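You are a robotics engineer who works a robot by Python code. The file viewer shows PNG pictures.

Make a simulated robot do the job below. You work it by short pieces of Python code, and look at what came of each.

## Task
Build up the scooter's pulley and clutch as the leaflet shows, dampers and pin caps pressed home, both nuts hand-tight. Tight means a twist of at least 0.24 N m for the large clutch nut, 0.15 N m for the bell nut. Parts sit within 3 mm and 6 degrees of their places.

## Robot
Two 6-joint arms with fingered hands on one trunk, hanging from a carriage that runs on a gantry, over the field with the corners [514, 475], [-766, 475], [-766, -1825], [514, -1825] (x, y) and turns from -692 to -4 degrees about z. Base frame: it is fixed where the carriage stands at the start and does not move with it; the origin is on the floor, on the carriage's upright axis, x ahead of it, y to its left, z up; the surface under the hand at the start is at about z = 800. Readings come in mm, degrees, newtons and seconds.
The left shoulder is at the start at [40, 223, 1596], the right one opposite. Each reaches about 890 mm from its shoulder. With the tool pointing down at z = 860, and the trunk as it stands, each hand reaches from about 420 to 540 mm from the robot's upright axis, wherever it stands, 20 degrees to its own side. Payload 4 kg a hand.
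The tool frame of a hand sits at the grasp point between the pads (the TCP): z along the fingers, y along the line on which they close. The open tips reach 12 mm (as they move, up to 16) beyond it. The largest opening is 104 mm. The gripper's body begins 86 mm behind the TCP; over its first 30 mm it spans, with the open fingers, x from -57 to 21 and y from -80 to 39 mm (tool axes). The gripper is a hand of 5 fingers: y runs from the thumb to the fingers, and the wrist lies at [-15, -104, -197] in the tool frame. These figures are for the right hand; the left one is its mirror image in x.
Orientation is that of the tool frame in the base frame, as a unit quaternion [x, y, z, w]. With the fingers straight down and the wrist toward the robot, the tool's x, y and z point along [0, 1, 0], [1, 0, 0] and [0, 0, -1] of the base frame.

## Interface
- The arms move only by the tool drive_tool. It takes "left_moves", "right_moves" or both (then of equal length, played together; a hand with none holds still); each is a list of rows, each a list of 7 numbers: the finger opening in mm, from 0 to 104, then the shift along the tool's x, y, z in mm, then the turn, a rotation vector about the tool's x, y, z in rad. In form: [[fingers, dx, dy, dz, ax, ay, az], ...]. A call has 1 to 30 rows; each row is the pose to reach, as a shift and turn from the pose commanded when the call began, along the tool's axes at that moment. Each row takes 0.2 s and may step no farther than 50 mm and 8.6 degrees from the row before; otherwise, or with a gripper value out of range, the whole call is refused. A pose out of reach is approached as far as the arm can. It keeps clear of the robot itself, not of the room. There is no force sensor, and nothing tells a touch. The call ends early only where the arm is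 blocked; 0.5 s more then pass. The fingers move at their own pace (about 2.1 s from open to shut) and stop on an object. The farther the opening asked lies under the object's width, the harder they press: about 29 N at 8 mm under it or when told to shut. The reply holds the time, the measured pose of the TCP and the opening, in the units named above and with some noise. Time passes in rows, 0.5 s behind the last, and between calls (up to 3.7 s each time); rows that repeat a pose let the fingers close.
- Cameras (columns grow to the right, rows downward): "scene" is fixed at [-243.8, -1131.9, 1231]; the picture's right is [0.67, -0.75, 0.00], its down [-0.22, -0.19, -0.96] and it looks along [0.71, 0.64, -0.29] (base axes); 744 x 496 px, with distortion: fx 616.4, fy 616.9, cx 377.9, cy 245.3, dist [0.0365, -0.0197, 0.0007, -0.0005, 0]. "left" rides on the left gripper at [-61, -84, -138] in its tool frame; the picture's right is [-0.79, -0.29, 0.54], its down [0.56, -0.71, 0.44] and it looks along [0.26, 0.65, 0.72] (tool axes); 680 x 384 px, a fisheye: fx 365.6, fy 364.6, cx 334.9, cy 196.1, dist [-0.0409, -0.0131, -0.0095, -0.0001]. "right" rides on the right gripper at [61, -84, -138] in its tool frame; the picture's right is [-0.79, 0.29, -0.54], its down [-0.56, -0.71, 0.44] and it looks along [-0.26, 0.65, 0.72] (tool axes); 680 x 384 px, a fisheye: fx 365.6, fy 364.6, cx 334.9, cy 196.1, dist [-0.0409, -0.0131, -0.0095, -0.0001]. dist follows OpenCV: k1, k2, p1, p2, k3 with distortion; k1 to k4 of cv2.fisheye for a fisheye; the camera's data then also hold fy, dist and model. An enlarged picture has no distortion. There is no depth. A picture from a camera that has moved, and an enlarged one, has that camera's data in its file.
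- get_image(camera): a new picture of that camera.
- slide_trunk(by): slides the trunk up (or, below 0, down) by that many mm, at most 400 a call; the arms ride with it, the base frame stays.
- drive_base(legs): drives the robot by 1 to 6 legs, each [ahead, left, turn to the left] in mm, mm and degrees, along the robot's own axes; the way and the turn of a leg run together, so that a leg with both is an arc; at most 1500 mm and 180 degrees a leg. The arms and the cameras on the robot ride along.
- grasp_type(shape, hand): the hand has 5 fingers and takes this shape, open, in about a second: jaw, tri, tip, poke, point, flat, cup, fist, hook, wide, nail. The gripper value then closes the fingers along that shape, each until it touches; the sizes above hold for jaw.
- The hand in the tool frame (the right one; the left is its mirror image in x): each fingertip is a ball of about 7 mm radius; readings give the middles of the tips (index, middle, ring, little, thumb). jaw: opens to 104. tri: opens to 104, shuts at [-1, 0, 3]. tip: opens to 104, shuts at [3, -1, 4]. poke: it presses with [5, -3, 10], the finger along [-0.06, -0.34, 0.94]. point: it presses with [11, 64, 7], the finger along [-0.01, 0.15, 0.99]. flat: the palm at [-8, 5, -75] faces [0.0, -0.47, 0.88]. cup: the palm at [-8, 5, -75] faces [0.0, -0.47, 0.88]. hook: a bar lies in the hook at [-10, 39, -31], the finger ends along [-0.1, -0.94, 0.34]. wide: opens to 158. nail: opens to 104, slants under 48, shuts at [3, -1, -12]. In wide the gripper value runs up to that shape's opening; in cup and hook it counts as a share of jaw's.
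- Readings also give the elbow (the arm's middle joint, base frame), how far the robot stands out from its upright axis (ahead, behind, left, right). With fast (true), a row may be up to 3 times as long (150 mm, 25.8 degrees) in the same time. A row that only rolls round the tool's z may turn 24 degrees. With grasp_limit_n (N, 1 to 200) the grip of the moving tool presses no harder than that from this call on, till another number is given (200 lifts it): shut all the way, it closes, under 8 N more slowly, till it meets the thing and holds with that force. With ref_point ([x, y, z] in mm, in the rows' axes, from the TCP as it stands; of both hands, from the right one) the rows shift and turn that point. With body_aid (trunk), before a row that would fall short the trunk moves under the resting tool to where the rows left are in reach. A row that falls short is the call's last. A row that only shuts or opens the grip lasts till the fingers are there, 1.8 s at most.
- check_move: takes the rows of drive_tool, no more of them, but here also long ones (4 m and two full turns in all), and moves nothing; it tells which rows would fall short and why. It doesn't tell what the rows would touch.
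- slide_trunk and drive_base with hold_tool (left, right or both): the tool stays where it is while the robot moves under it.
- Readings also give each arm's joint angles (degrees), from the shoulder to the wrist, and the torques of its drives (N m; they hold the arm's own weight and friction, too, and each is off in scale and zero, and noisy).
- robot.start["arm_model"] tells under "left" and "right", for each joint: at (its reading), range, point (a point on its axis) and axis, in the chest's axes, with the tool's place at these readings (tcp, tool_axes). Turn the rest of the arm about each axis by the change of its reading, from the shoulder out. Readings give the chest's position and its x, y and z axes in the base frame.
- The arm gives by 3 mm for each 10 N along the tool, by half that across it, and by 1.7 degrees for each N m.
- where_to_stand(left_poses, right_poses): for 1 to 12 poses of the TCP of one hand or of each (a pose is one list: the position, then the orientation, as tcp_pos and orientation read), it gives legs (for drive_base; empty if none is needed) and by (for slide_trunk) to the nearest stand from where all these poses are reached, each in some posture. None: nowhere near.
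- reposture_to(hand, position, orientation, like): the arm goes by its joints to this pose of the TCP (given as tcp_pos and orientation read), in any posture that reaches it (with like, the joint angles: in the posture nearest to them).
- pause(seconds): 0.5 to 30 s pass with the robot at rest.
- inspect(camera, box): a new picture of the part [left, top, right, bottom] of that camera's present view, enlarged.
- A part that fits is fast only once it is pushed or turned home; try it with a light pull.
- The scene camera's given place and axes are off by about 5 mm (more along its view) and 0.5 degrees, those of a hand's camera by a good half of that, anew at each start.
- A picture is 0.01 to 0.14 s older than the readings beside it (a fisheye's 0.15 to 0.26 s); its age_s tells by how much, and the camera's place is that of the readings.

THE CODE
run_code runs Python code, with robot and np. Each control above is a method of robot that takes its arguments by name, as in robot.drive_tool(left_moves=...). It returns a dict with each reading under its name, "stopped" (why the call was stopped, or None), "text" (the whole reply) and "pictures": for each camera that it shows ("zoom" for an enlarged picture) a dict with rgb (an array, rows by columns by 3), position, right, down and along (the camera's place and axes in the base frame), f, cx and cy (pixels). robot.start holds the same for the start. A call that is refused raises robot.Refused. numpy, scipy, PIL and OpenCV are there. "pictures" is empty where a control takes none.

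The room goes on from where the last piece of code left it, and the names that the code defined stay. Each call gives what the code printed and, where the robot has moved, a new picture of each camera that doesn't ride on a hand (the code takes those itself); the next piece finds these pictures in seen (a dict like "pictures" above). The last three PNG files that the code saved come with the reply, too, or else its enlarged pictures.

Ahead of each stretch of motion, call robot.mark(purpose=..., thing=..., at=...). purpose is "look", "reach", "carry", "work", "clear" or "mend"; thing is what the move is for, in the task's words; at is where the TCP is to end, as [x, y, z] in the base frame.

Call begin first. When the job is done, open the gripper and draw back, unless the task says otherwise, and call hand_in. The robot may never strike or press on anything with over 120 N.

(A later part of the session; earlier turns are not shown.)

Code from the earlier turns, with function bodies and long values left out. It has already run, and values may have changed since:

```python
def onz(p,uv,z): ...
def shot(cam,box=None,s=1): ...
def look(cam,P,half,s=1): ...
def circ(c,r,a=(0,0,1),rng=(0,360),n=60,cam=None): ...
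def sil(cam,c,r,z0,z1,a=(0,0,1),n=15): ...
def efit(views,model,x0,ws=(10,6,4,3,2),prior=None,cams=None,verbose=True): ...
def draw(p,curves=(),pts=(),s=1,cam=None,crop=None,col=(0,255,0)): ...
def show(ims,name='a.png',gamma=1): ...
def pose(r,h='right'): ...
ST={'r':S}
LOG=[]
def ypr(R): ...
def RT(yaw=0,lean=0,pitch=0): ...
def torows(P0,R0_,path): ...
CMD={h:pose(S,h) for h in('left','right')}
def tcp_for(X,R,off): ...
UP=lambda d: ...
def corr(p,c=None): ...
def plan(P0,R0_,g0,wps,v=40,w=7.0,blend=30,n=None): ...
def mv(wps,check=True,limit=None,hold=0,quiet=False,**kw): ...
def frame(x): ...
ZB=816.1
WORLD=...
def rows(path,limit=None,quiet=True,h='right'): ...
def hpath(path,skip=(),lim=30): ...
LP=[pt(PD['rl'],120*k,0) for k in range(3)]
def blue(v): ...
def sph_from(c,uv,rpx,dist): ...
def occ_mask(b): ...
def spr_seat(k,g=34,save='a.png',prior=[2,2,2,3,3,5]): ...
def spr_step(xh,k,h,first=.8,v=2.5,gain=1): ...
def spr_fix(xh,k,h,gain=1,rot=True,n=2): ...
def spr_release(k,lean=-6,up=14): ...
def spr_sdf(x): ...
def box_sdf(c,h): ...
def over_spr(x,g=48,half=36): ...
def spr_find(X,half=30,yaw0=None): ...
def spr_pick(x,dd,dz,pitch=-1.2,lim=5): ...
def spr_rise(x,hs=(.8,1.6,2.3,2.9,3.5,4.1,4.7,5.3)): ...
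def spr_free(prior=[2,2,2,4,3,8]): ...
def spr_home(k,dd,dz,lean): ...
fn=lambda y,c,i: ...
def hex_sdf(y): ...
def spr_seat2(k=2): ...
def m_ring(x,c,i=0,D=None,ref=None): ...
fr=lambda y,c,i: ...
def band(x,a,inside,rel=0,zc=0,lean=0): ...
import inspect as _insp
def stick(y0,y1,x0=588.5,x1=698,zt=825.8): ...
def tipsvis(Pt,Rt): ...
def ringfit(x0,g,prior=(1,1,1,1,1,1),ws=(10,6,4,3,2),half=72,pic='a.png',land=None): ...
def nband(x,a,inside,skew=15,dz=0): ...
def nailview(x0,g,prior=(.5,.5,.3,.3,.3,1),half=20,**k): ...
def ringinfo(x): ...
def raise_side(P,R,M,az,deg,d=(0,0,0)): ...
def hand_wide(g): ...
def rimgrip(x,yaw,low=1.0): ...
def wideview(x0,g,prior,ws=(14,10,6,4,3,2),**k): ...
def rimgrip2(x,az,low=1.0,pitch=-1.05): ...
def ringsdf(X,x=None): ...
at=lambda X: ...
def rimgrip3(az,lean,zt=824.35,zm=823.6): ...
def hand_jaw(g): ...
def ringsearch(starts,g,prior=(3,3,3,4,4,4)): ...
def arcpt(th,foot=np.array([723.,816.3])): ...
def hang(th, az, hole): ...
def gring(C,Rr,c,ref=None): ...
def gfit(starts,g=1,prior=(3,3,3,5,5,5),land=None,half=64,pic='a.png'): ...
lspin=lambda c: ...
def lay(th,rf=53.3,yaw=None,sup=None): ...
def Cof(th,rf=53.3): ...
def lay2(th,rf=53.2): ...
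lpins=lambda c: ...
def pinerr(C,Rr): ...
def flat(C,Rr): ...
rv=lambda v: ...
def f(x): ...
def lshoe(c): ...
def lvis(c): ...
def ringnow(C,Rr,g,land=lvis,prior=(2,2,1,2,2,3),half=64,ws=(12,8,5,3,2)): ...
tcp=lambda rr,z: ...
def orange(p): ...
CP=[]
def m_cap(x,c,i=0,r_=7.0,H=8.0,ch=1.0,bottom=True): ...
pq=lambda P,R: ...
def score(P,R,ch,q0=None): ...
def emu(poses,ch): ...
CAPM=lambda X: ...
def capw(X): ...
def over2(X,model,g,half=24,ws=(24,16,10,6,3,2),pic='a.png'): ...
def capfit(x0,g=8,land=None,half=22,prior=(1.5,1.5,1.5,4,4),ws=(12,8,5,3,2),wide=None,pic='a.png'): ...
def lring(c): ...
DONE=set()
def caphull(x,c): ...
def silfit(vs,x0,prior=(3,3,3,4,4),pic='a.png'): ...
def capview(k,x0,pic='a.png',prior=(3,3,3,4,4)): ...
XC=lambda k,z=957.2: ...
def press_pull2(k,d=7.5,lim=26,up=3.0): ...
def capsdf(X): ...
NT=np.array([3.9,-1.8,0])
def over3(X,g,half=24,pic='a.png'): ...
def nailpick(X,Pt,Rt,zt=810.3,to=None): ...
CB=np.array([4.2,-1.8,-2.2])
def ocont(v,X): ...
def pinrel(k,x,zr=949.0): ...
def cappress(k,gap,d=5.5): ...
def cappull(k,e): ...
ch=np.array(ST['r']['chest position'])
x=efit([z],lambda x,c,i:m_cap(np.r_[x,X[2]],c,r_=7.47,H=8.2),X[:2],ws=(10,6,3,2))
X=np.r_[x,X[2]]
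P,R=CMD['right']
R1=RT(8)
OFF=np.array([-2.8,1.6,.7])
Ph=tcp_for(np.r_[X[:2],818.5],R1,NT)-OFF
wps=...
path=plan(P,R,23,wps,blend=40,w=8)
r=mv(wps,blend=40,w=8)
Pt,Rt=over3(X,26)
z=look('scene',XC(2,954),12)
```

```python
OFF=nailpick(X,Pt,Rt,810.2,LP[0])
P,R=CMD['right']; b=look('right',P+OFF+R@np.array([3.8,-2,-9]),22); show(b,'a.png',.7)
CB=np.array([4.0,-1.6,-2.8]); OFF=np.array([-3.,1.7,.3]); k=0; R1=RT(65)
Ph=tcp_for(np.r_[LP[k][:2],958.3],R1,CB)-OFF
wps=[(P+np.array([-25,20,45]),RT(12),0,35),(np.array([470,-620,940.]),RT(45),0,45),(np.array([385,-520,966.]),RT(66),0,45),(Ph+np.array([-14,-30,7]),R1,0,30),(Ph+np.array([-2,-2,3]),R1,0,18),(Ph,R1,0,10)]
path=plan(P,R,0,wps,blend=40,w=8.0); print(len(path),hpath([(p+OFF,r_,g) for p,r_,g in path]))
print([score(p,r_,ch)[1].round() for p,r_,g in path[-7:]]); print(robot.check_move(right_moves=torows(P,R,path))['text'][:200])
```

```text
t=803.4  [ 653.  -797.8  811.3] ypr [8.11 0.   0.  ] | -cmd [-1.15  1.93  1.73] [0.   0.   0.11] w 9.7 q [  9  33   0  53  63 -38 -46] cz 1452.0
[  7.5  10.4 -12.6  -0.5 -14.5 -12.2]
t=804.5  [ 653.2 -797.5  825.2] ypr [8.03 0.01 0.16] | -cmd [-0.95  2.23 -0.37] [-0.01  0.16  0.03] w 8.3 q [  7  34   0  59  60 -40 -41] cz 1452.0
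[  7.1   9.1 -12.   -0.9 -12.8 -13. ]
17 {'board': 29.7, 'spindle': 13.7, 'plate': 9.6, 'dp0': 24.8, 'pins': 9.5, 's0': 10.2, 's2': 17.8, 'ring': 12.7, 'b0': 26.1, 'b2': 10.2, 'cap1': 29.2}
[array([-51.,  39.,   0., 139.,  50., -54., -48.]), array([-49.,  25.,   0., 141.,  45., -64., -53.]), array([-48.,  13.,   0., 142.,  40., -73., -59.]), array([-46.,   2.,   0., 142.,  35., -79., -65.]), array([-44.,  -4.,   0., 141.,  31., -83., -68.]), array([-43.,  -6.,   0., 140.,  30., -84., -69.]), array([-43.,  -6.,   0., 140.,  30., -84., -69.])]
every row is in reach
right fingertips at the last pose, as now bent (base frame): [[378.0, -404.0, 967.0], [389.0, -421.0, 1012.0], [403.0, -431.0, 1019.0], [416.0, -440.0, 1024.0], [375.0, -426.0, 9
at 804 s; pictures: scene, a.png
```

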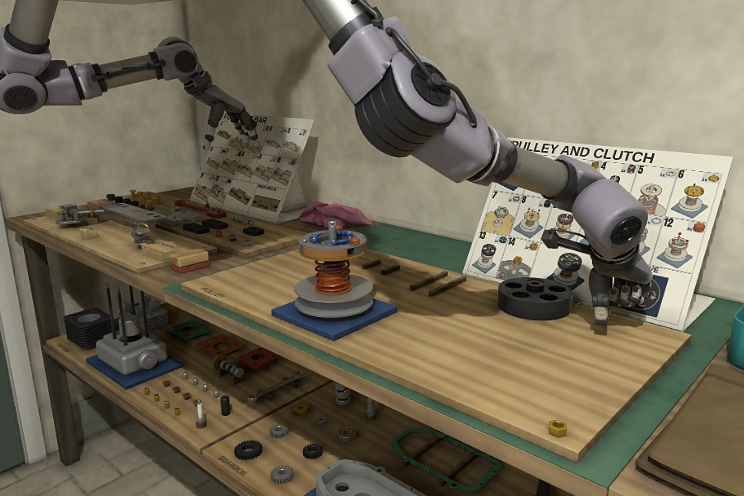

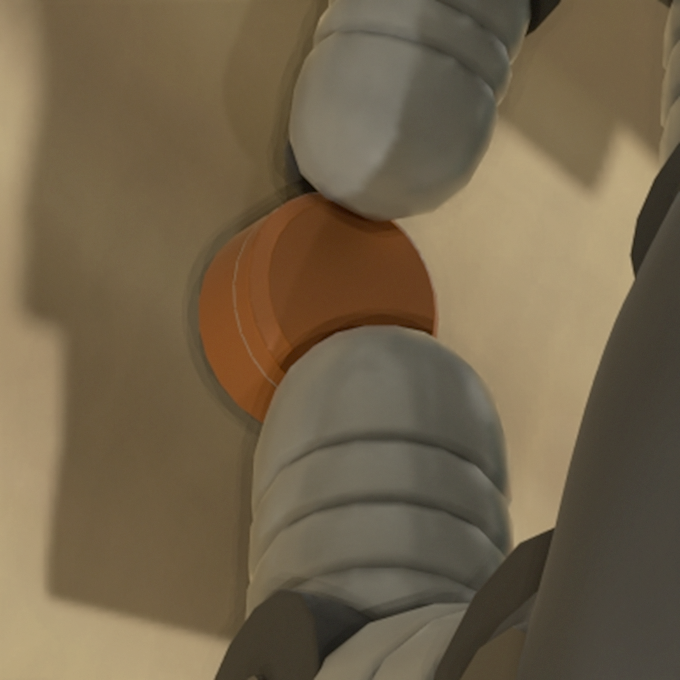

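```python
wps=[(P+np.array([-25,20,45]),RT(12),0,35),(np.array([470,-620,940.]),RT(48),0,45),(np.array([388,-520,964.]),RT(72),0,45),(Ph+np.array([-11,-30,6]),RT(71),0,30),(Ph+np.array([-2,-2,3]),R1,0,18),(Ph,R1,0,10)]
print(hpath([(p+OFF,r_,g) for p,r_,g in plan(P,R,0,wps,blend=40,w=8.0)],lim=15))
r=mv(wps,blend=40,limit=8,w=8.0); print(r['right_joint torques'])
x,Pt,Rt=capview(0,np.r_[LP[0][:2],967,0,0],prior=(3,3,3,2,2))
z=look('scene',XC(0,956),11); show(draw(z,sil(corr(z),LP[0],3.98,17,19,n=4)+sil(corr(z),LP[0],7.47,22,34,n=8)+[circ(XC(0,958.),7.47)]),'c.png',.7)
d=pinrel(0,x,948.8)
```

```text
{'spindle': 13.7, 'plate': 9.6, 'pins': 9.5, 's0': 10.2, 'ring': 12.7, 'b2': 10.2}
t=808.4  [ 379.9 -413.9  955.4] ypr [65.04  0.2   0.16] | -cmd [-2.21  2.44  0.2 ] [-0.06  0.25  0.04] w 6.7 q [-42  -7   0 140  29 -85 -70] cz 1452.0
[-1.97, 0.14, -0.3, 7.83, -0.13, 0.21, -0.08]
fit [ 0.   -0.    0.   -0.    0.79 -0.41  3.12] ['19% in, med 0.69']
cap [ 375.23 -413.49  966.12   -0.46    0.64] [np.float64(0.6), np.float64(0.33)]
true-cmd [-1.49  2.05 -1.  ] bottom [ 375.29 -413.58  957.92] off pin [0.49 0.82] top in tool [  5.22  -1.55 -11.92]
fit [ 372.89 -416.94] ['66% in, med 0.33']
cap [ 373.24 -415.     -0.92    1.44] bottom - pin [0.49 1.73]
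at 808 s; pictures: scene, a.png, c.png, b.png
```

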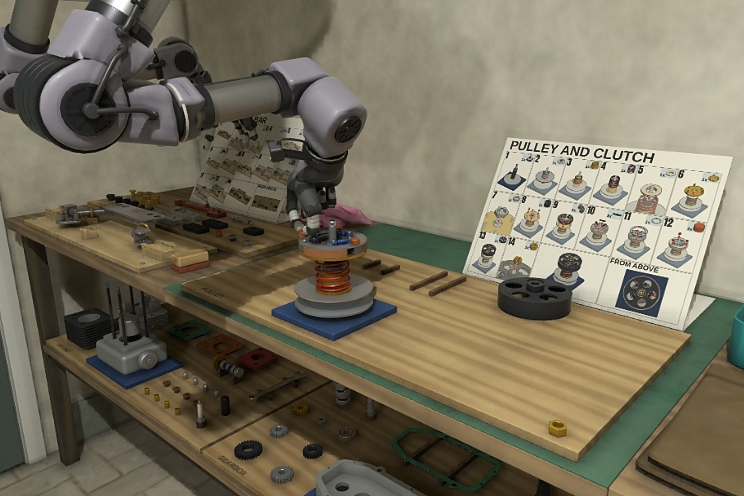

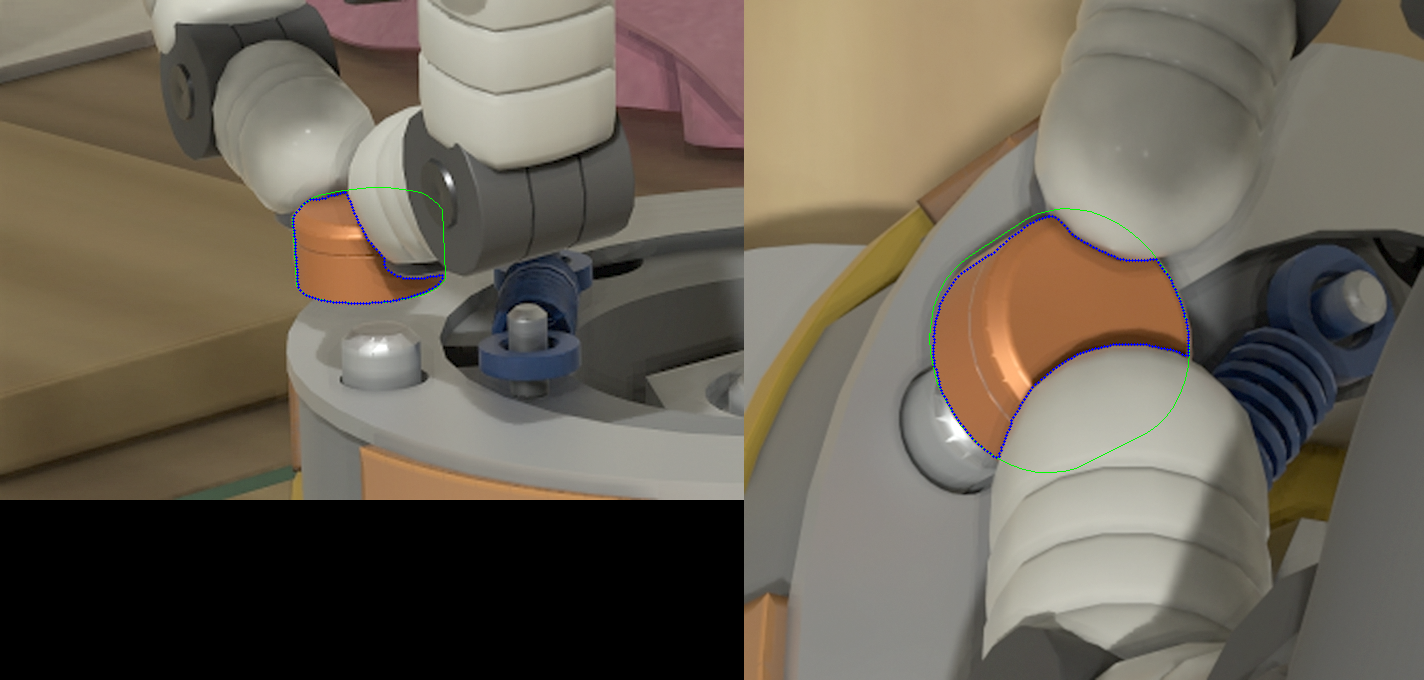

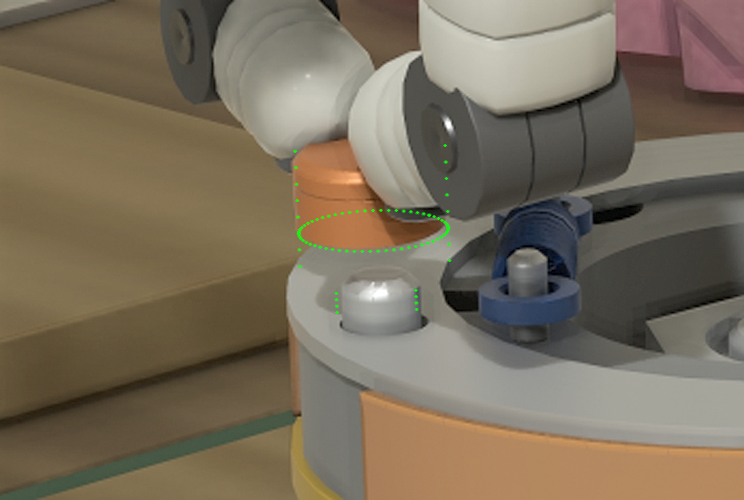

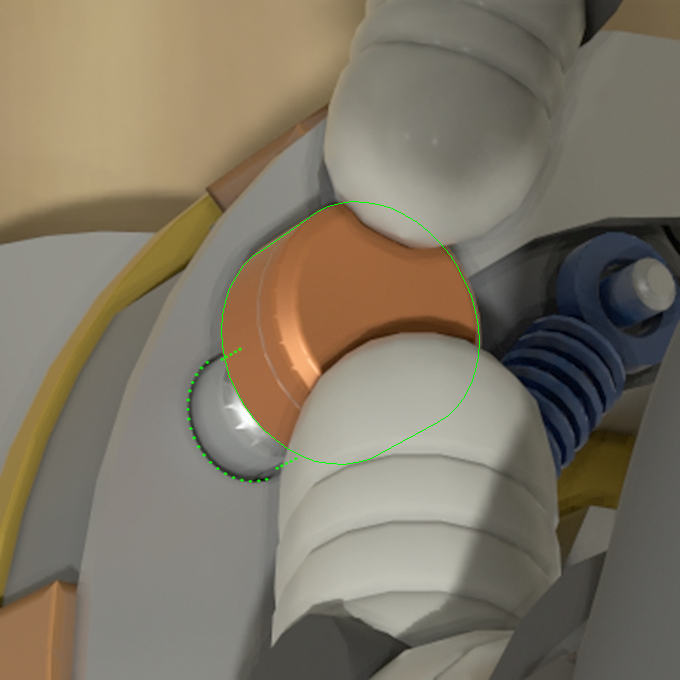

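```python
P,R=CMD['right']; dxy=np.array([-.1,-1.75,0]); path=[(P+dxy*s+UP(-e),R,0) for s,e in((.8,1.5),(1,3.3),(1,5),(1,6.6),(1,8))]
robot.mark(purpose='carry',thing='pin cap',at=[float(v) for v in path[-1][0]])
r=rows(path,limit=8,quiet=False); print(r['right_joint torques'],np.array(r['right_fingertips'])[[0,4]].ravel())
z=look('scene',XC(0,954),11); show(draw(z,[circ(XC(0,948.7),7.47),circ(XC(0,956.9),6.5)]),'a.png',.7)
```

```text
t=809.6  [ 380.9 -416.2  948. ] ypr [65.04  0.2   0.16] | -cmd [-1.11  1.89  0.8 ] [-0.06  0.25  0.04] w 5.3 q [-42  -6   0 138  30 -83 -70] cz 1452.0
[-2.03, -0.11, -0.21, 7.56, -0.07, 0.24, -0.12] [  7.    7.4 -12.    0.5 -12.2 -12.7]
at 810 s; pictures: scene, a.png
```

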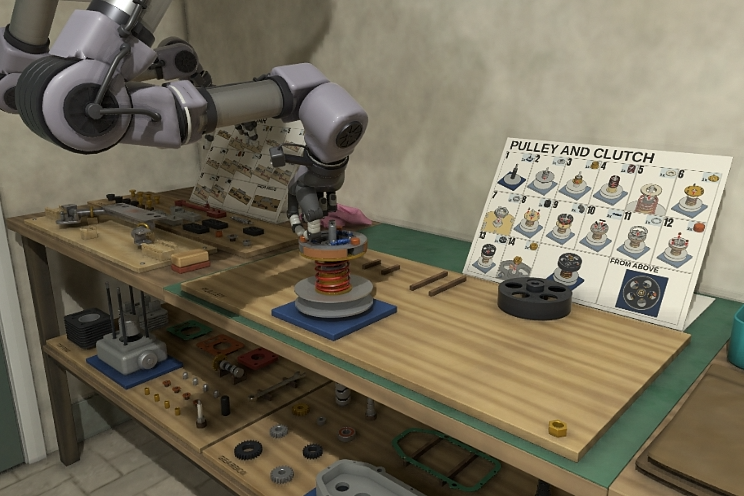

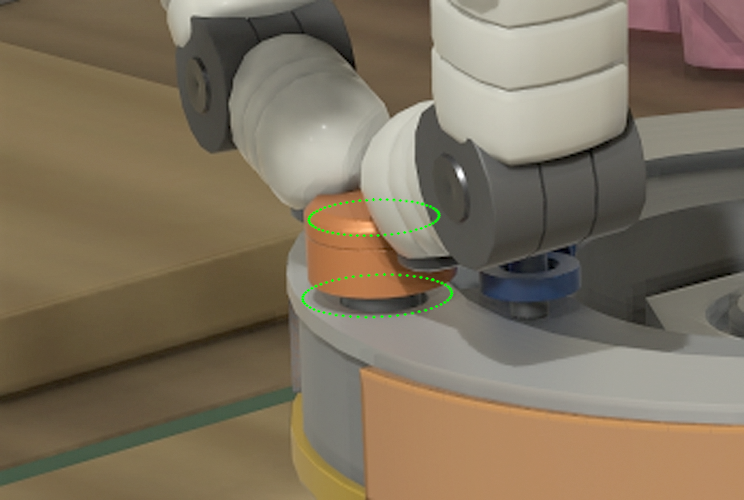

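```python
def cappress(k,gap,d=5.5,up=1.6):
    Pc,R=CMD['right']; Pz=Pc+UP(-gap); robot.mark(purpose='work',thing='pin cap',at=[float(v) for v in Pz+UP(-d)])
    r=rows([(Pc+UP(-(gap+d)*s),R,0) for s in(.2,.45,.7,.9,1,1)],limit=16,quiet=False); print(r['right_joint torques'])
    s1=look('scene',XC(k,954),12)
    r=rows([(Pz+UP(e),R,0) for e in(-d*.6,-1,.5,up)],limit=4,quiet=False); print(r['right_joint torques'])
    s2=look('scene',XC(k,954),12); show([draw(s,[circ(XC(k,956.9),6.5),circ(XC(k,948.7),7.47)])[:,100:650] for s in(s1,s2)],'a.png',.6); return Pz
Pz=cappress(0,1.9,up=1.5)
```

```text
t=810.8  [ 379.1 -416.   944.1] ypr [65.04  0.2   0.16] | -cmd [-2.91  2.09  4.3 ] [-0.06  0.25  0.04] w 8.3 q [-42  -6   0 138  30 -83 -70] cz 1452.1
[-2.45, 0.17, -0.13, 4.37, -1.0, 0.47, -0.34]
t=812.0  [ 379.3 -416.4  946.4] ypr [65.04  0.2   0.16] | -cmd [-2.71  1.69 -0.4 ] [-0.06  0.25  0.04] w 4.9 q [-42  -6   0 138  30 -83 -70] cz 1451.9
[-2.06, -0.08, -0.49, 7.85, -0.04, 0.34, -0.08]
at 812 s; pictures: scene, a.png
```

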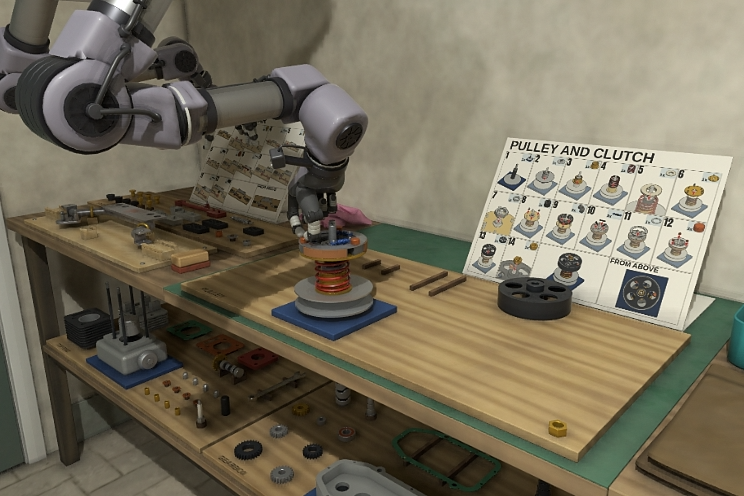

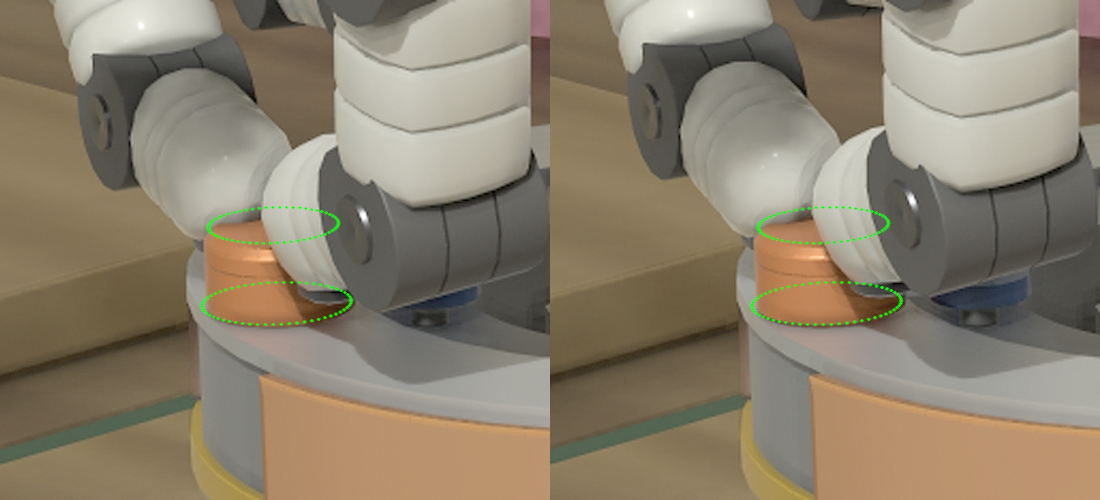

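```python
cappull(0,1.3)
```

```text
t=812.6  [ 379.2 -416.3  946.6] ypr [65.04  0.31  0.19] | -cmd [-2.81  1.79 -1.5 ] [-0.04  0.36  0.04] w 4.7 q [-42  -6   0 138  30 -83 -70] cz 1451.9
[-1.07, -0.7, -0.13, 9.29, 0.61, 0.52, -0.11] [  7.    7.4 -12.3   1.5 -12.4 -12.9]
at 813 s; pictures: scene, a.png
```

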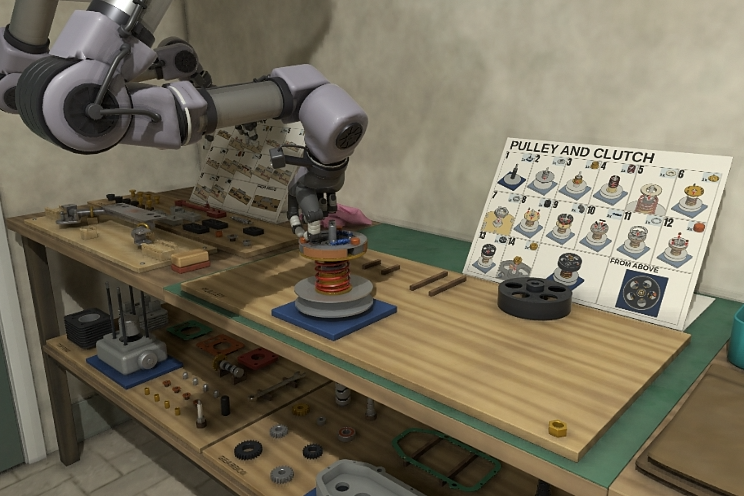

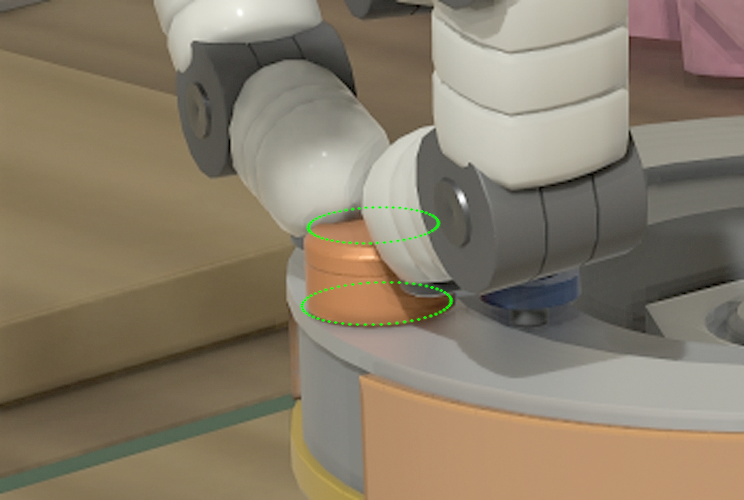

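```python
DONE.add(0); WORLD['cap0']=capsdf(XC(0))
P,R=CMD['right']; robot.mark(purpose='clear',thing='pin cap',at=[float(v) for v in P+np.array([-10,-25,14])])
r=rows([(P+UP(-2),R,0),(P+UP(-2),R,23)],limit=4,quiet=False)
zb=look('scene',np.array([668,-668,838.]),52); zh=look('scene',np.array([668,-668,855.]),18); show([zb,zh],'a.png',.5)
zl=shot('scene',[468,238,540,292]); show([zl,shot('scene',[540,245,670,325])],'b.png',.9)
```

```text
t=814.3  [ 379.3 -416.2  946.6] ypr [65.04  0.2   0.16] | -cmd [-2.71  1.89  0.5 ] [-0.06  0.25  0.04] w 23.7 q [-42  -6   0 138  30 -83 -70] cz 1452.0
at 814 s; pictures: scene, a.png, b.png
```

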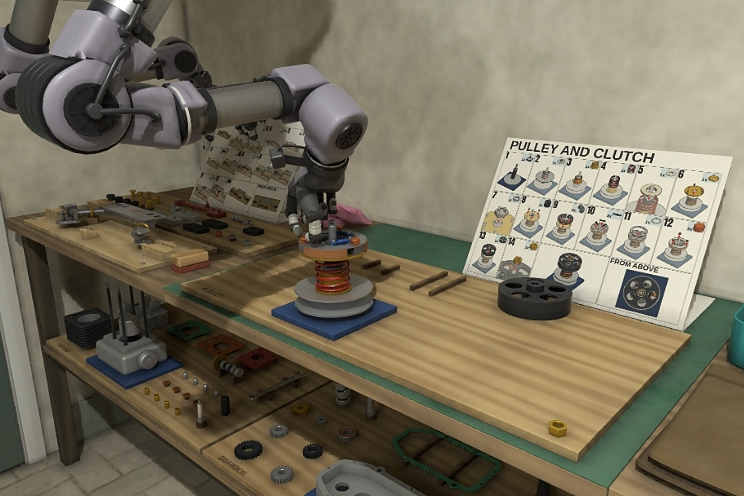

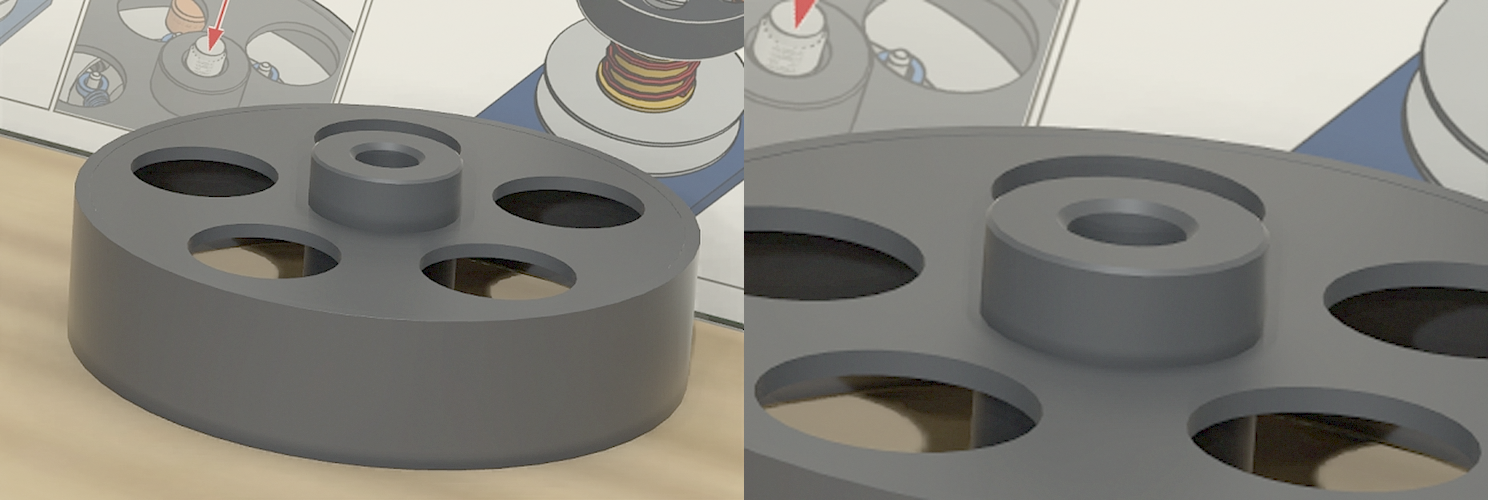

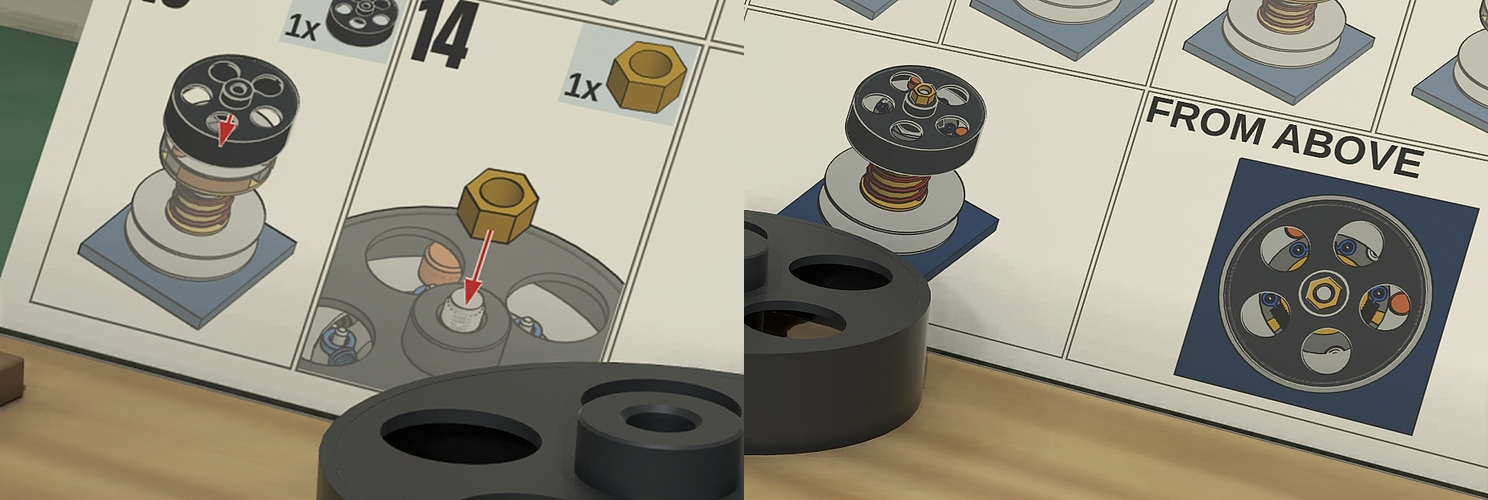

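```python
c=corr(zb); print(onz(c,[430,469],ZB),onz(c,[70,335],ZB),onz(c,[690,392],ZB))
def m_bell(x,c,D,holes=True):
    "x: centre of the hub top, tilts, hole angle"
    C,A,pt=frame(x); zd=-D['hh']; zb_=zd-D['H']; e=c['position']-C; el=np.degrees(np.arcsin(e@A/np.linalg.norm(e)))
    o=[circ(C+A*zd,D['R'],A,n=72),circ(C+A*zb_,D['R'],A,rng=(-70,70),cam=c,n=30)]+sil(c,C,D['R'],zb_+1.5,zd-1.5,A,n=10) if el<55 else [circ(C+A*zd,D['R'],A,n=72)]
    o+=[circ(C-A*.3,D['rh']-.3,A,n=32),circ(C-A*.6,D['rb'],A,rng=(-70,70),cam=c,n=10)]+sil(c,C,D['rh'],zd+1,-1.2,A,n=8)
    if holes: o+=[circ(pt(D['rc'],72*j,zd),D['ro'],A,n=24) for j in range(5)]
    return o
keys=['R','H','hh','rh','rb','rc','ro']; D0=dict(R=60,H=30,hh=10.5,rh=15,rb=6.5,rc=37,ro=14.5)
h0=np.array(onz(c,[387,157],ZB+40.5)).ravel(); print(h0); 
pp=[np.array(onz(c,u,ZB+30)).ravel()-h0 for u in([205,171],[264,251],[499,271],[568,202])]; print([(np.linalg.norm(p[:2]).round(1),np.degrees(np.arctan2(p[1],p[0])).round()) for p in pp])
a0=np.degrees(np.arctan2(pp[0][1],pp[0][0]))
def mb(y,c,i): D=dict(zip(keys,y[3:])); return m_bell(np.r_[y[:2],ZB+D['H']+D['hh'],0,0,y[2]],c,D)
y=efit([zb,zh],mb,np.r_[h0[:2],a0,[D0[k_] for k_ in keys]],ws=(20,14,8,5,3,2),prior=[8,8,5,3,3,2,2,1,2,2])
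BD=dict(zip(keys,y[3:])); XB=np.r_[y[:2],ZB+BD['H']+BD['hh'],0,0,y[2]]; print(BD,XB)
show([draw(v,mb(y,corr(v),0)) for v in(zb,zh)],'a.png',.5)
```

```text
[ 622.   -706.26  816.1 ] [ 634.89 -618.4   816.1 ] [ 690.55 -727.21  816.1 ]
[ 672.19 -667.17  856.6 ]
[(np.float64(37.8), np.float64(99.0)), (np.float64(38.7), np.float64(172.0)), (np.float64(38.6), np.float64(-117.0)), (np.float64(37.9), np.float64(-46.0))]
fit [ 669.73 -668.39   99.02   61.44   30.9    11.41   14.69    6.82   38.02   14.89] ['93% in, med 0.19', '51% in, med 0.41']
{'R': np.float64(61.435255987132386), 'H': np.float64(30.90337302537485), 'hh': np.float64(11.411670591110683), 'rh': np.float64(14.692780279286199), 'rb': np.float64(6.822382896546445), 'rc': np.float64(38.02092524933003), 'ro': np.float64(14.891257727080495)} [ 669.73 -668.39  858.42    0.      0.     99.02]
at 814 s; pictures: a.png
```

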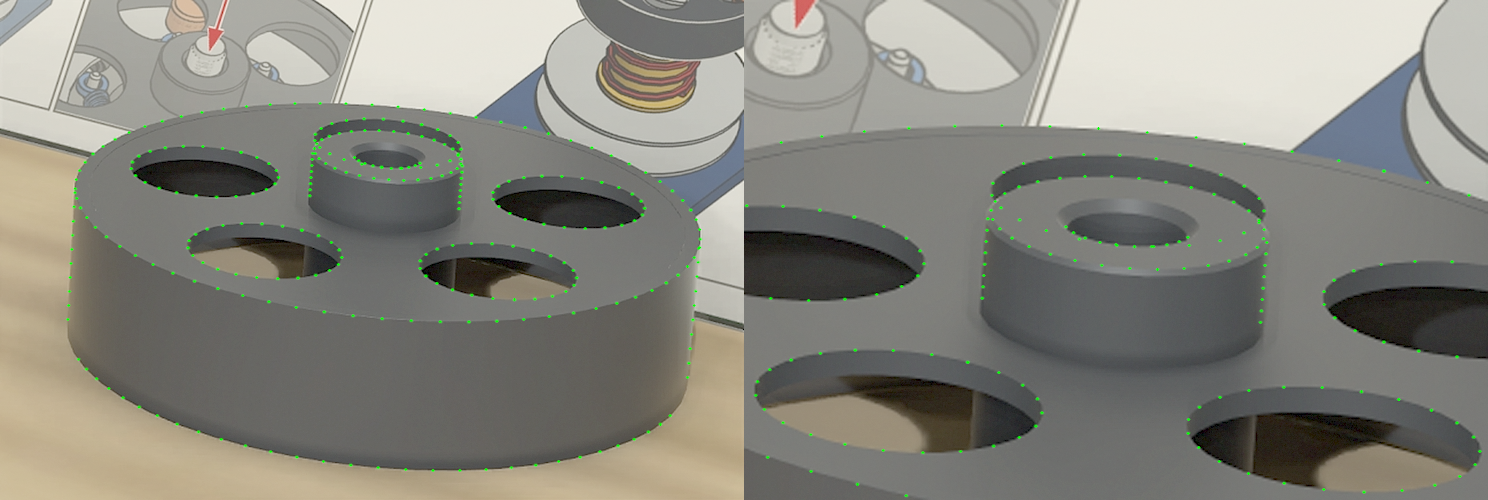

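```python
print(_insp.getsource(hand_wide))
for i,l in enumerate(LOG):
    if 'right_tcp_pos' in l and (l['right_shape']=='wide' or i<45):
        T=np.array(l['right_fingertips']); P_,R_=pose(l,'right'); print(i,round(l['clock'],1),l['right_shape'],P_.round(),ypr(R_).round(),l['right_grip_width'],T.round().astype(int).tolist(),l['right_joint torques'][3])
```

```text
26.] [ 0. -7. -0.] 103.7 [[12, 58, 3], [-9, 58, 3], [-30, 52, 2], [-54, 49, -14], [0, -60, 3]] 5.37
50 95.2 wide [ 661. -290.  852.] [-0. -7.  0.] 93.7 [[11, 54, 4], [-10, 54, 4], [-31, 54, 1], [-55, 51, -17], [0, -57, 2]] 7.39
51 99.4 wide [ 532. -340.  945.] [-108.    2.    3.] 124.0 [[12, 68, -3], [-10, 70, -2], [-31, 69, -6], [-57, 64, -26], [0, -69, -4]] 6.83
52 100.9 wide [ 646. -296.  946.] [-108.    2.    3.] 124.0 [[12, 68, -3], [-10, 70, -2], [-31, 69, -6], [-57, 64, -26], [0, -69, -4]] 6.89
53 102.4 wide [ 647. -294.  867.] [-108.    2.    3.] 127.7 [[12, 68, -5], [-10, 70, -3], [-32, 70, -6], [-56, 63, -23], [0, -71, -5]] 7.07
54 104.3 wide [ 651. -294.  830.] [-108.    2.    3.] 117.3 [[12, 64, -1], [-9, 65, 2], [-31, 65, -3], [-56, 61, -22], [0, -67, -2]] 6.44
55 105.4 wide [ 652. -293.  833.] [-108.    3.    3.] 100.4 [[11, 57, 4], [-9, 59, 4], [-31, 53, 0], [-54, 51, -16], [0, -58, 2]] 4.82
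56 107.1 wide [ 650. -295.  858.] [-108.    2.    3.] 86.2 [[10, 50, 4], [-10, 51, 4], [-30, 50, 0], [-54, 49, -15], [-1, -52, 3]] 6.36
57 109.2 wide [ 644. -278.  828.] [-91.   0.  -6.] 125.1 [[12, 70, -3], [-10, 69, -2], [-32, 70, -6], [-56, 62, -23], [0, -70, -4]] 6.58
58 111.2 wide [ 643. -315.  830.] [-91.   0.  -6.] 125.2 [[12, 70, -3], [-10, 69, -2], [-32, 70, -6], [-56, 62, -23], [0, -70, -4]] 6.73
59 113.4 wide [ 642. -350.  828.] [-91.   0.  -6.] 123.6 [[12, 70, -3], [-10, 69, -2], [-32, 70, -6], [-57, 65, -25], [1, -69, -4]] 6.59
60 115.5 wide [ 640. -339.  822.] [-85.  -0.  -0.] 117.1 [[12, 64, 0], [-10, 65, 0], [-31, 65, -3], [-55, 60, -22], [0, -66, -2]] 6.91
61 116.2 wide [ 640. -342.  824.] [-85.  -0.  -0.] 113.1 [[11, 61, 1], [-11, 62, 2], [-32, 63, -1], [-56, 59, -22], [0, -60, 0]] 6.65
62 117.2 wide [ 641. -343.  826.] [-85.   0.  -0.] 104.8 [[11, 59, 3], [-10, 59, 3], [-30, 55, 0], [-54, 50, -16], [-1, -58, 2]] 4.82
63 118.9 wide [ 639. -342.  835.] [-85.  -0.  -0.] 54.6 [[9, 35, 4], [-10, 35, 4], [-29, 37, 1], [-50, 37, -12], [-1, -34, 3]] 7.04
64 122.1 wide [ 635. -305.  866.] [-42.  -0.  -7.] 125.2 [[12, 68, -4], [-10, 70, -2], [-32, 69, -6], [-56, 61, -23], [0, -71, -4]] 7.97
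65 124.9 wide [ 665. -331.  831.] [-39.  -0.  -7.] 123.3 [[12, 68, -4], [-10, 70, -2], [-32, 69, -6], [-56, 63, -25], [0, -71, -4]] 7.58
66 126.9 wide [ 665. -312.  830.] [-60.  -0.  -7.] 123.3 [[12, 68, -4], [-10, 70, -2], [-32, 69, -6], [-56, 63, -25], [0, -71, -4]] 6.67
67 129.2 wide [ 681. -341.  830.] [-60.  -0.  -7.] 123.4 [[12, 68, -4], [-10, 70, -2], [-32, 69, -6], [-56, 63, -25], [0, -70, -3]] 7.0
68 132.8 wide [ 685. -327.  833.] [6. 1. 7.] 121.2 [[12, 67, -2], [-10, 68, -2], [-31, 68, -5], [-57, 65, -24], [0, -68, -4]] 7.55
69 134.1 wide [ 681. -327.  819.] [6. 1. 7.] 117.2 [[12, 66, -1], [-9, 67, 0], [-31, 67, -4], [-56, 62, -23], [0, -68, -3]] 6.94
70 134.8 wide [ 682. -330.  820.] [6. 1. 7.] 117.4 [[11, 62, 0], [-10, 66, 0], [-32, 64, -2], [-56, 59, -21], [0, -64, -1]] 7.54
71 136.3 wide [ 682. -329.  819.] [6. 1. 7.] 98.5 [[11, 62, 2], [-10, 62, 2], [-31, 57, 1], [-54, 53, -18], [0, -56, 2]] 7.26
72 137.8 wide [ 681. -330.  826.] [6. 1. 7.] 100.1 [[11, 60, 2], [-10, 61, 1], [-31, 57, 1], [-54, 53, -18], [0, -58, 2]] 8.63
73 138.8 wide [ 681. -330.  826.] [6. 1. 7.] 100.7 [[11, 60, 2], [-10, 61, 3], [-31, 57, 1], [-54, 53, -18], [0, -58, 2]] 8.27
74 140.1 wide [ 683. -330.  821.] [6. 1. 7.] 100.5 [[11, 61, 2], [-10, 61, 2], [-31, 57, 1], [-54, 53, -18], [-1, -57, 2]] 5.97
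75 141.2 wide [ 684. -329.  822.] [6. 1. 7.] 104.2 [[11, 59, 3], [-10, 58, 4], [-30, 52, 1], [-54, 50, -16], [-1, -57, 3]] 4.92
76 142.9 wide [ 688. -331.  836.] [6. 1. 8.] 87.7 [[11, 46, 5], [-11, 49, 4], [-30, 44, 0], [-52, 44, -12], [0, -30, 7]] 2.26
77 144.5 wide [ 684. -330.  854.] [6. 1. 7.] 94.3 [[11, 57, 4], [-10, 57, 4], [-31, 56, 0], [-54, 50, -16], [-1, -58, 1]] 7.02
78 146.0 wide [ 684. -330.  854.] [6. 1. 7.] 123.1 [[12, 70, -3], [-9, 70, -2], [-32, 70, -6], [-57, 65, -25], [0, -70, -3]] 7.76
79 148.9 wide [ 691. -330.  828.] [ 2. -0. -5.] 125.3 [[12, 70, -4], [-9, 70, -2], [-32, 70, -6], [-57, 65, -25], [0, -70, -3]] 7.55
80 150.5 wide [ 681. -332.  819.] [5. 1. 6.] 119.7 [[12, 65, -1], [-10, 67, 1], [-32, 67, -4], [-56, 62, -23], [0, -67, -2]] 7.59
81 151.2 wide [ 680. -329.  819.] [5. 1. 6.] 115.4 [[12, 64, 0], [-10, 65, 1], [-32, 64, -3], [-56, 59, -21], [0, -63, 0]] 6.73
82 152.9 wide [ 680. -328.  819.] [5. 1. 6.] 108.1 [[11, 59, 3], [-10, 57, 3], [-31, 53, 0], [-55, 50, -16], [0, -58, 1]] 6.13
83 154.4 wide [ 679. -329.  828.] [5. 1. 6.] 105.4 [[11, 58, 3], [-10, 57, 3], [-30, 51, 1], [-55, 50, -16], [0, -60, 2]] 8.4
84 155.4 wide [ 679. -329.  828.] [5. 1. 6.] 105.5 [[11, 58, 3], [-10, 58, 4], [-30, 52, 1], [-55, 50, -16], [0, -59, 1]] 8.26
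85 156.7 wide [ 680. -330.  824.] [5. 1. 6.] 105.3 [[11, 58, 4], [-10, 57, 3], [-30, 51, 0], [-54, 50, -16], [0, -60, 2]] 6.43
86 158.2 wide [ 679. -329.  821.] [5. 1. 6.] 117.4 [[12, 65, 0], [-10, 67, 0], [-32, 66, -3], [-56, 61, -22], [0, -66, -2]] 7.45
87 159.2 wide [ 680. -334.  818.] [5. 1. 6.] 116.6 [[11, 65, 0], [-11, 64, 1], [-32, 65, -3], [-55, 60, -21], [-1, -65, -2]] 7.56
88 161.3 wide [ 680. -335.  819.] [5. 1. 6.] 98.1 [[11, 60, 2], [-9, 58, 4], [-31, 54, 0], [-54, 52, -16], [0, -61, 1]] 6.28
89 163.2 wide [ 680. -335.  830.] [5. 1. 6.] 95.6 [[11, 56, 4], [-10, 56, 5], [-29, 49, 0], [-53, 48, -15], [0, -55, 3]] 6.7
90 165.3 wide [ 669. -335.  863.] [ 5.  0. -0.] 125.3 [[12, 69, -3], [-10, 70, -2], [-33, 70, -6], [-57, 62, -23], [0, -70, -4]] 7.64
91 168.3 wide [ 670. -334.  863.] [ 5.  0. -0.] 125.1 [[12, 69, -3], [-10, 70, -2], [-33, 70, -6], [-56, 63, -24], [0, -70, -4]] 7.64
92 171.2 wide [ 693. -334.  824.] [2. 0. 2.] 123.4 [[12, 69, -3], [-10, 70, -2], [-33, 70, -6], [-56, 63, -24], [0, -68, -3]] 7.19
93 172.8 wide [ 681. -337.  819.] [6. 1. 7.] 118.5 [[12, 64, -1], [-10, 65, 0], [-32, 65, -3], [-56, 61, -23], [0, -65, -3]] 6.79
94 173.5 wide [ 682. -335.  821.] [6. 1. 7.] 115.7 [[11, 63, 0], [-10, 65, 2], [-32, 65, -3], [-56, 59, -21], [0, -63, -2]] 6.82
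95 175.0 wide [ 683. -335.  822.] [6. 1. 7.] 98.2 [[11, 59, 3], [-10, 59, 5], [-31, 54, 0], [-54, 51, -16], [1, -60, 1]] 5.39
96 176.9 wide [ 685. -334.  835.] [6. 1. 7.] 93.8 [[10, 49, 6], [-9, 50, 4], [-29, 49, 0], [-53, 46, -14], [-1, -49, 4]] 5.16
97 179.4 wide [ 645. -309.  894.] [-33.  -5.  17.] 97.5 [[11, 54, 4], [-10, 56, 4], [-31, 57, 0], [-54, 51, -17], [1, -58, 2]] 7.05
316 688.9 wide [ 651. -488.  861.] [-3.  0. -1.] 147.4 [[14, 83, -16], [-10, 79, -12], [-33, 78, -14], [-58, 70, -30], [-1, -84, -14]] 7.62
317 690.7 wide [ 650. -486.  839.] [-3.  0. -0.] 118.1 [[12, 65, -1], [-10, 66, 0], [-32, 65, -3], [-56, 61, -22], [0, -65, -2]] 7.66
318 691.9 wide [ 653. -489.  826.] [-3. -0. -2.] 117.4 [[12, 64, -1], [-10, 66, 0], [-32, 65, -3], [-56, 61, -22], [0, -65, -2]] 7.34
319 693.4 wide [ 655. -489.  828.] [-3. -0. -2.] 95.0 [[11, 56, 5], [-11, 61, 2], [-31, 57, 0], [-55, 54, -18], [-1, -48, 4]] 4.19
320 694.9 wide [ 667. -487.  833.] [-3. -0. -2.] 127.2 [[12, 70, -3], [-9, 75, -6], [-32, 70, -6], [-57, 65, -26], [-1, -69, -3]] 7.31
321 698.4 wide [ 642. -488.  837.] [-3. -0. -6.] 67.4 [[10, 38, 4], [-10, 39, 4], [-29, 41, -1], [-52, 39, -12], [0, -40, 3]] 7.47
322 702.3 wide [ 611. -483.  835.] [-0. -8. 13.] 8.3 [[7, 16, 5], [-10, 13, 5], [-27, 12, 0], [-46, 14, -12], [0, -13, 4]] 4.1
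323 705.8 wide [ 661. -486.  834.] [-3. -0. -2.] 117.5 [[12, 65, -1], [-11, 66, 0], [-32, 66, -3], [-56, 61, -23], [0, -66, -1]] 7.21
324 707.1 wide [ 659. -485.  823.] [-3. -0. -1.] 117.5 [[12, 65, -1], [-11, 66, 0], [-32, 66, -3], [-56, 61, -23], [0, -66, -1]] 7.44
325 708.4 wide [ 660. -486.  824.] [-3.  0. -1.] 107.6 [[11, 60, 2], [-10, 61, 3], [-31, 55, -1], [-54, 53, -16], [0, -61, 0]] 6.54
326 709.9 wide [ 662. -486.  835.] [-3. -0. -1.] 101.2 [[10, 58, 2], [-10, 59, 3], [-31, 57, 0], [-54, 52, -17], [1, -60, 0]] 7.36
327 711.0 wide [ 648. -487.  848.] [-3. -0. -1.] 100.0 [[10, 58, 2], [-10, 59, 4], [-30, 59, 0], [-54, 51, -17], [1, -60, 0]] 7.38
at 814 s; pictures: none, as the robot has not moved
```

```python
for i,l in enumerate(LOG[:30]):
    if 'right_tcp_pos' in l:
        T=np.array(l['right_fingertips']); P_,R_=pose(l,'right'); print(i,round(l['clock'],1),l['right_shape'],P_.round(),ypr(R_).round(),l['right_grip_width'],T[[0,1,4]].round().astype(int).tolist(),l['right_joint torques'][3])
```

```text
0 0.9 tri [ 336. -417. 1156.] [-0. -0.  0.] 103.6 [[11, 58, 3], [-9, 59, 4], [0, -59, 2]] 5.28
1 3.2 tri [ 426. -174. 1131.] [20. 25. -0.] 79.1 [[10, 51, 5], [-10, 45, 3], [1, -43, 3]] 8.21
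2 5.3 tri [ 427. -175. 1004.] [20. 25. -0.] 81.5 [[10, 48, 4], [-10, 48, 5], [0, -48, 3]] 7.52
3 7.0 tri [ 450. -134.  854.] [20. 25.  0.] 69.2 [[9, 42, 4], [-10, 42, 4], [0, -42, 3]] 7.19
4 8.5 tri [ 466. -187.  853.] [20. 25. -0.] 62.1 [[9, 39, 3], [-10, 38, 4], [-1, -38, 3]] 7.91
5 10.2 tri [ 466. -188.  853.] [20. 25. -0.] 29.1 [[8, 22, 4], [-10, 21, 3], [-1, -25, 2]] 7.86
6 13.8 tri [ 419. -435. 1029.] [ 0. 25.  0.] 29.7 [[7, 22, 4], [-11, 21, 4], [0, -25, 3]] 6.0
7 15.5 tri [ 421. -436.  974.] [ 0. 24. -0.] 29.7 [[7, 22, 4], [-11, 21, 4], [0, -25, 3]] 7.78
8 17.1 tri [ 420. -438.  959.] [-0. 23. -0.] 29.7 [[7, 22, 4], [-11, 21, 4], [0, -25, 3]] 7.34
9 19.1 tri [ 420. -437.  890.] [ 0. 23. -0.] 29.7 [[7, 22, 4], [-11, 21, 4], [-2, -25, 3]] 7.89
10 21.5 tri [ 420. -437.  890.] [ 0. 23. -0.] 57.2 [[9, 36, 4], [-10, 36, 3], [0, -38, 3]] 6.01
11 24.6 tri [ 508. -311.  886.] [-40.  25.   0.] 69.8 [[8, 41, 4], [-9, 42, 3], [0, -41, 3]] 8.34
12 25.8 tri [ 510. -309.  841.] [-40.  25.   0.] 68.5 [[10, 41, 4], [-10, 40, 3], [0, -41, 3]] 7.54
13 27.3 tri [ 510. -309.  840.] [-40.  25.   0.] 37.4 [[8, 24, 4], [-11, 26, 4], [0, -29, 3]] 7.66
14 30.0 tri [ 420. -435. 1021.] [-0. 25. -0.] 35.7 [[8, 23, 4], [-10, 25, 4], [-2, -29, 3]] 4.8
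15 32.0 tri [ 421. -431.  932.] [-0. 21.  0.] 36.2 [[8, 23, 4], [-10, 25, 4], [-2, -29, 3]] 6.18
16 33.3 tri [ 419. -433.  924.] [-0. 21. -0.] 36.2 [[8, 23, 4], [-10, 25, 4], [-2, -29, 3]] 5.92
17 34.7 tri [ 420. -432.  889.] [-0. 21. -0.] 36.1 [[8, 23, 4], [-10, 25, 4], [-1, -29, 3]] 6.17
18 36.2 tri [ 420. -432.  890.] [-0. 21. -0.] 62.5 [[9, 38, 3], [-10, 38, 5], [0, -39, 3]] 6.2
19 40.9 tri [ 581. -150.  924.] [ 86. -45.   0.] 84.9 [[10, 48, 4], [-10, 48, 4], [0, -49, 3]] 8.13
20 42.5 tri [ 731. -152.  925.] [ 86. -45.   0.] 84.9 [[10, 48, 4], [-10, 48, 4], [0, -49, 3]] 7.94
21 44.2 tri [ 773. -154.  836.] [ 87. -45.  -0.] 81.2 [[10, 48, 4], [-10, 48, 4], [0, -49, 3]] 7.14
22 45.0 tri [ 774. -154.  834.] [ 86. -45.   0.] 68.5 [[9, 42, 4], [-10, 43, 4], [-1, -40, 3]] 6.57
23 46.3 tri [ 774. -154.  834.] [ 86. -45.  -0.] 48.9 [[10, 32, 4], [-10, 32, 3], [0, -33, 3]] 6.85
24 50.7 tri [ 498. -385. 1031.] [30. 45. -0.] 48.3 [[9, 34, 4], [-10, 32, 3], [0, -32, 3]] 5.02
25 52.1 tri [ 417. -435. 1030.] [30. 45. -0.] 48.3 [[9, 34, 4], [-10, 32, 3], [0, -32, 3]] 4.44
26 53.9 tri [ 421. -438.  933.] [30. 45. -1.] 47.7 [[9, 34, 4], [-10, 32, 3], [-1, -33, 3]] 5.86
27 55.0 tri [ 421. -440.  921.] [30. 45. -1.] 47.6 [[9, 34, 4], [-10, 32, 3], [-1, -33, 3]] 5.68
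28 56.5 tri [ 422. -440.  900.] [30. 45. -1.] 47.0 [[9, 34, 4], [-9, 34, 4], [0, -33, 3]] 5.11
29 58.2 tri [ 421. -440.  900.] [30. 45. -1.] 74.0 [[10, 44, 4], [-10, 45, 4], [1, -45, 3]] 5.32
at 814 s; pictures: none, as the robot has not moved
```

```python
def best(P,ys,ch): return max((int(score(np.array(P,float),RT(y),ch)[0]),y) for y in ys)
for cz in(1452,1490):
    print('cz',cz)
    for by in(-140,-180,-220,-260,-300):
        print(by,' | '.join('%d: pick %s place %s nut %s'%(bx,best([670,-668,840],(-45,-25,-5,15),np.array([bx,by,cz])),best([417,-435,1030],(0,20,40,60),np.array([bx,by,cz])),best([348.5,-870,822],(-60,-30,0),np.array([bx,by,cz]))) for bx in(60,100,140)))
```

```text
cz 1452
-140 60: pick (-99, 15) place (15, 60) nut (14, -60) | 100: pick (9, -25) place (10, 60) nut (12, -60) | 140: pick (27, -45) place (5, 60) nut (9, -60)
-180 60: pick (-99, 15) place (13, 60) nut (19, -60) | 100: pick (22, -5) place (7, 60) nut (26, 0) | 140: pick (31, -45) place (2, 60) nut (25, 0)
-220 60: pick (4, -25) place (12, 60) nut (24, -60) | 100: pick (26, -5) place (6, 60) nut (22, -60) | 140: pick (35, 15) place (1, 60) nut (19, -60)
-260 60: pick (18, -5) place (12, 60) nut (29, -60) | 100: pick (33, 15) place (6, 60) nut (27, -60) | 140: pick (36, 15) place (1, 60) nut (24, -60)
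-300 60: pick (23, -5) place (-15, 60) nut (33, -60) | 100: pick (34, 15) place (-22, 60) nut (31, -60) | 140: pick (36, 15) place (-30, 60) nut (29, -60)
cz 1490
-140 60: pick (-99, 15) place (21, 60) nut (2, -60) | 100: pick (-99, 15) place (15, 60) nut (4, -60) | 140: pick (10, -25) place (10, 60) nut (6, -30)
-180 60: pick (-99, 15) place (19, 60) nut (11, -60) | 100: pick (-99, 15) place (13, 60) nut (10, -60) | 140: pick (19, -5) place (8, 60) nut (7, -60)
-220 60: pick (-99, 15) place (17, 60) nut (21, 0) | 100: pick (7, -5) place (12, 60) nut (22, 0) | 140: pick (24, -45) place (7, 60) nut (21, 0)
-260 60: pick (-99, 15) place (18, 60) nut (22, -60) | 100: pick (17, -5) place (12, 60) nut (20, -60) | 140: pick (29, 15) place (7, 60) nut (18, -60)
-300 60: pick (-99, 15) place (-9, 60) nut (26, -60) | 100: pick (22, 15) place (-15, 60) nut (25, -60) | 140: pick (30, 15) place (-21, 60) nut (22, -60)
at 814 s; pictures: none, as the robot has not moved
```

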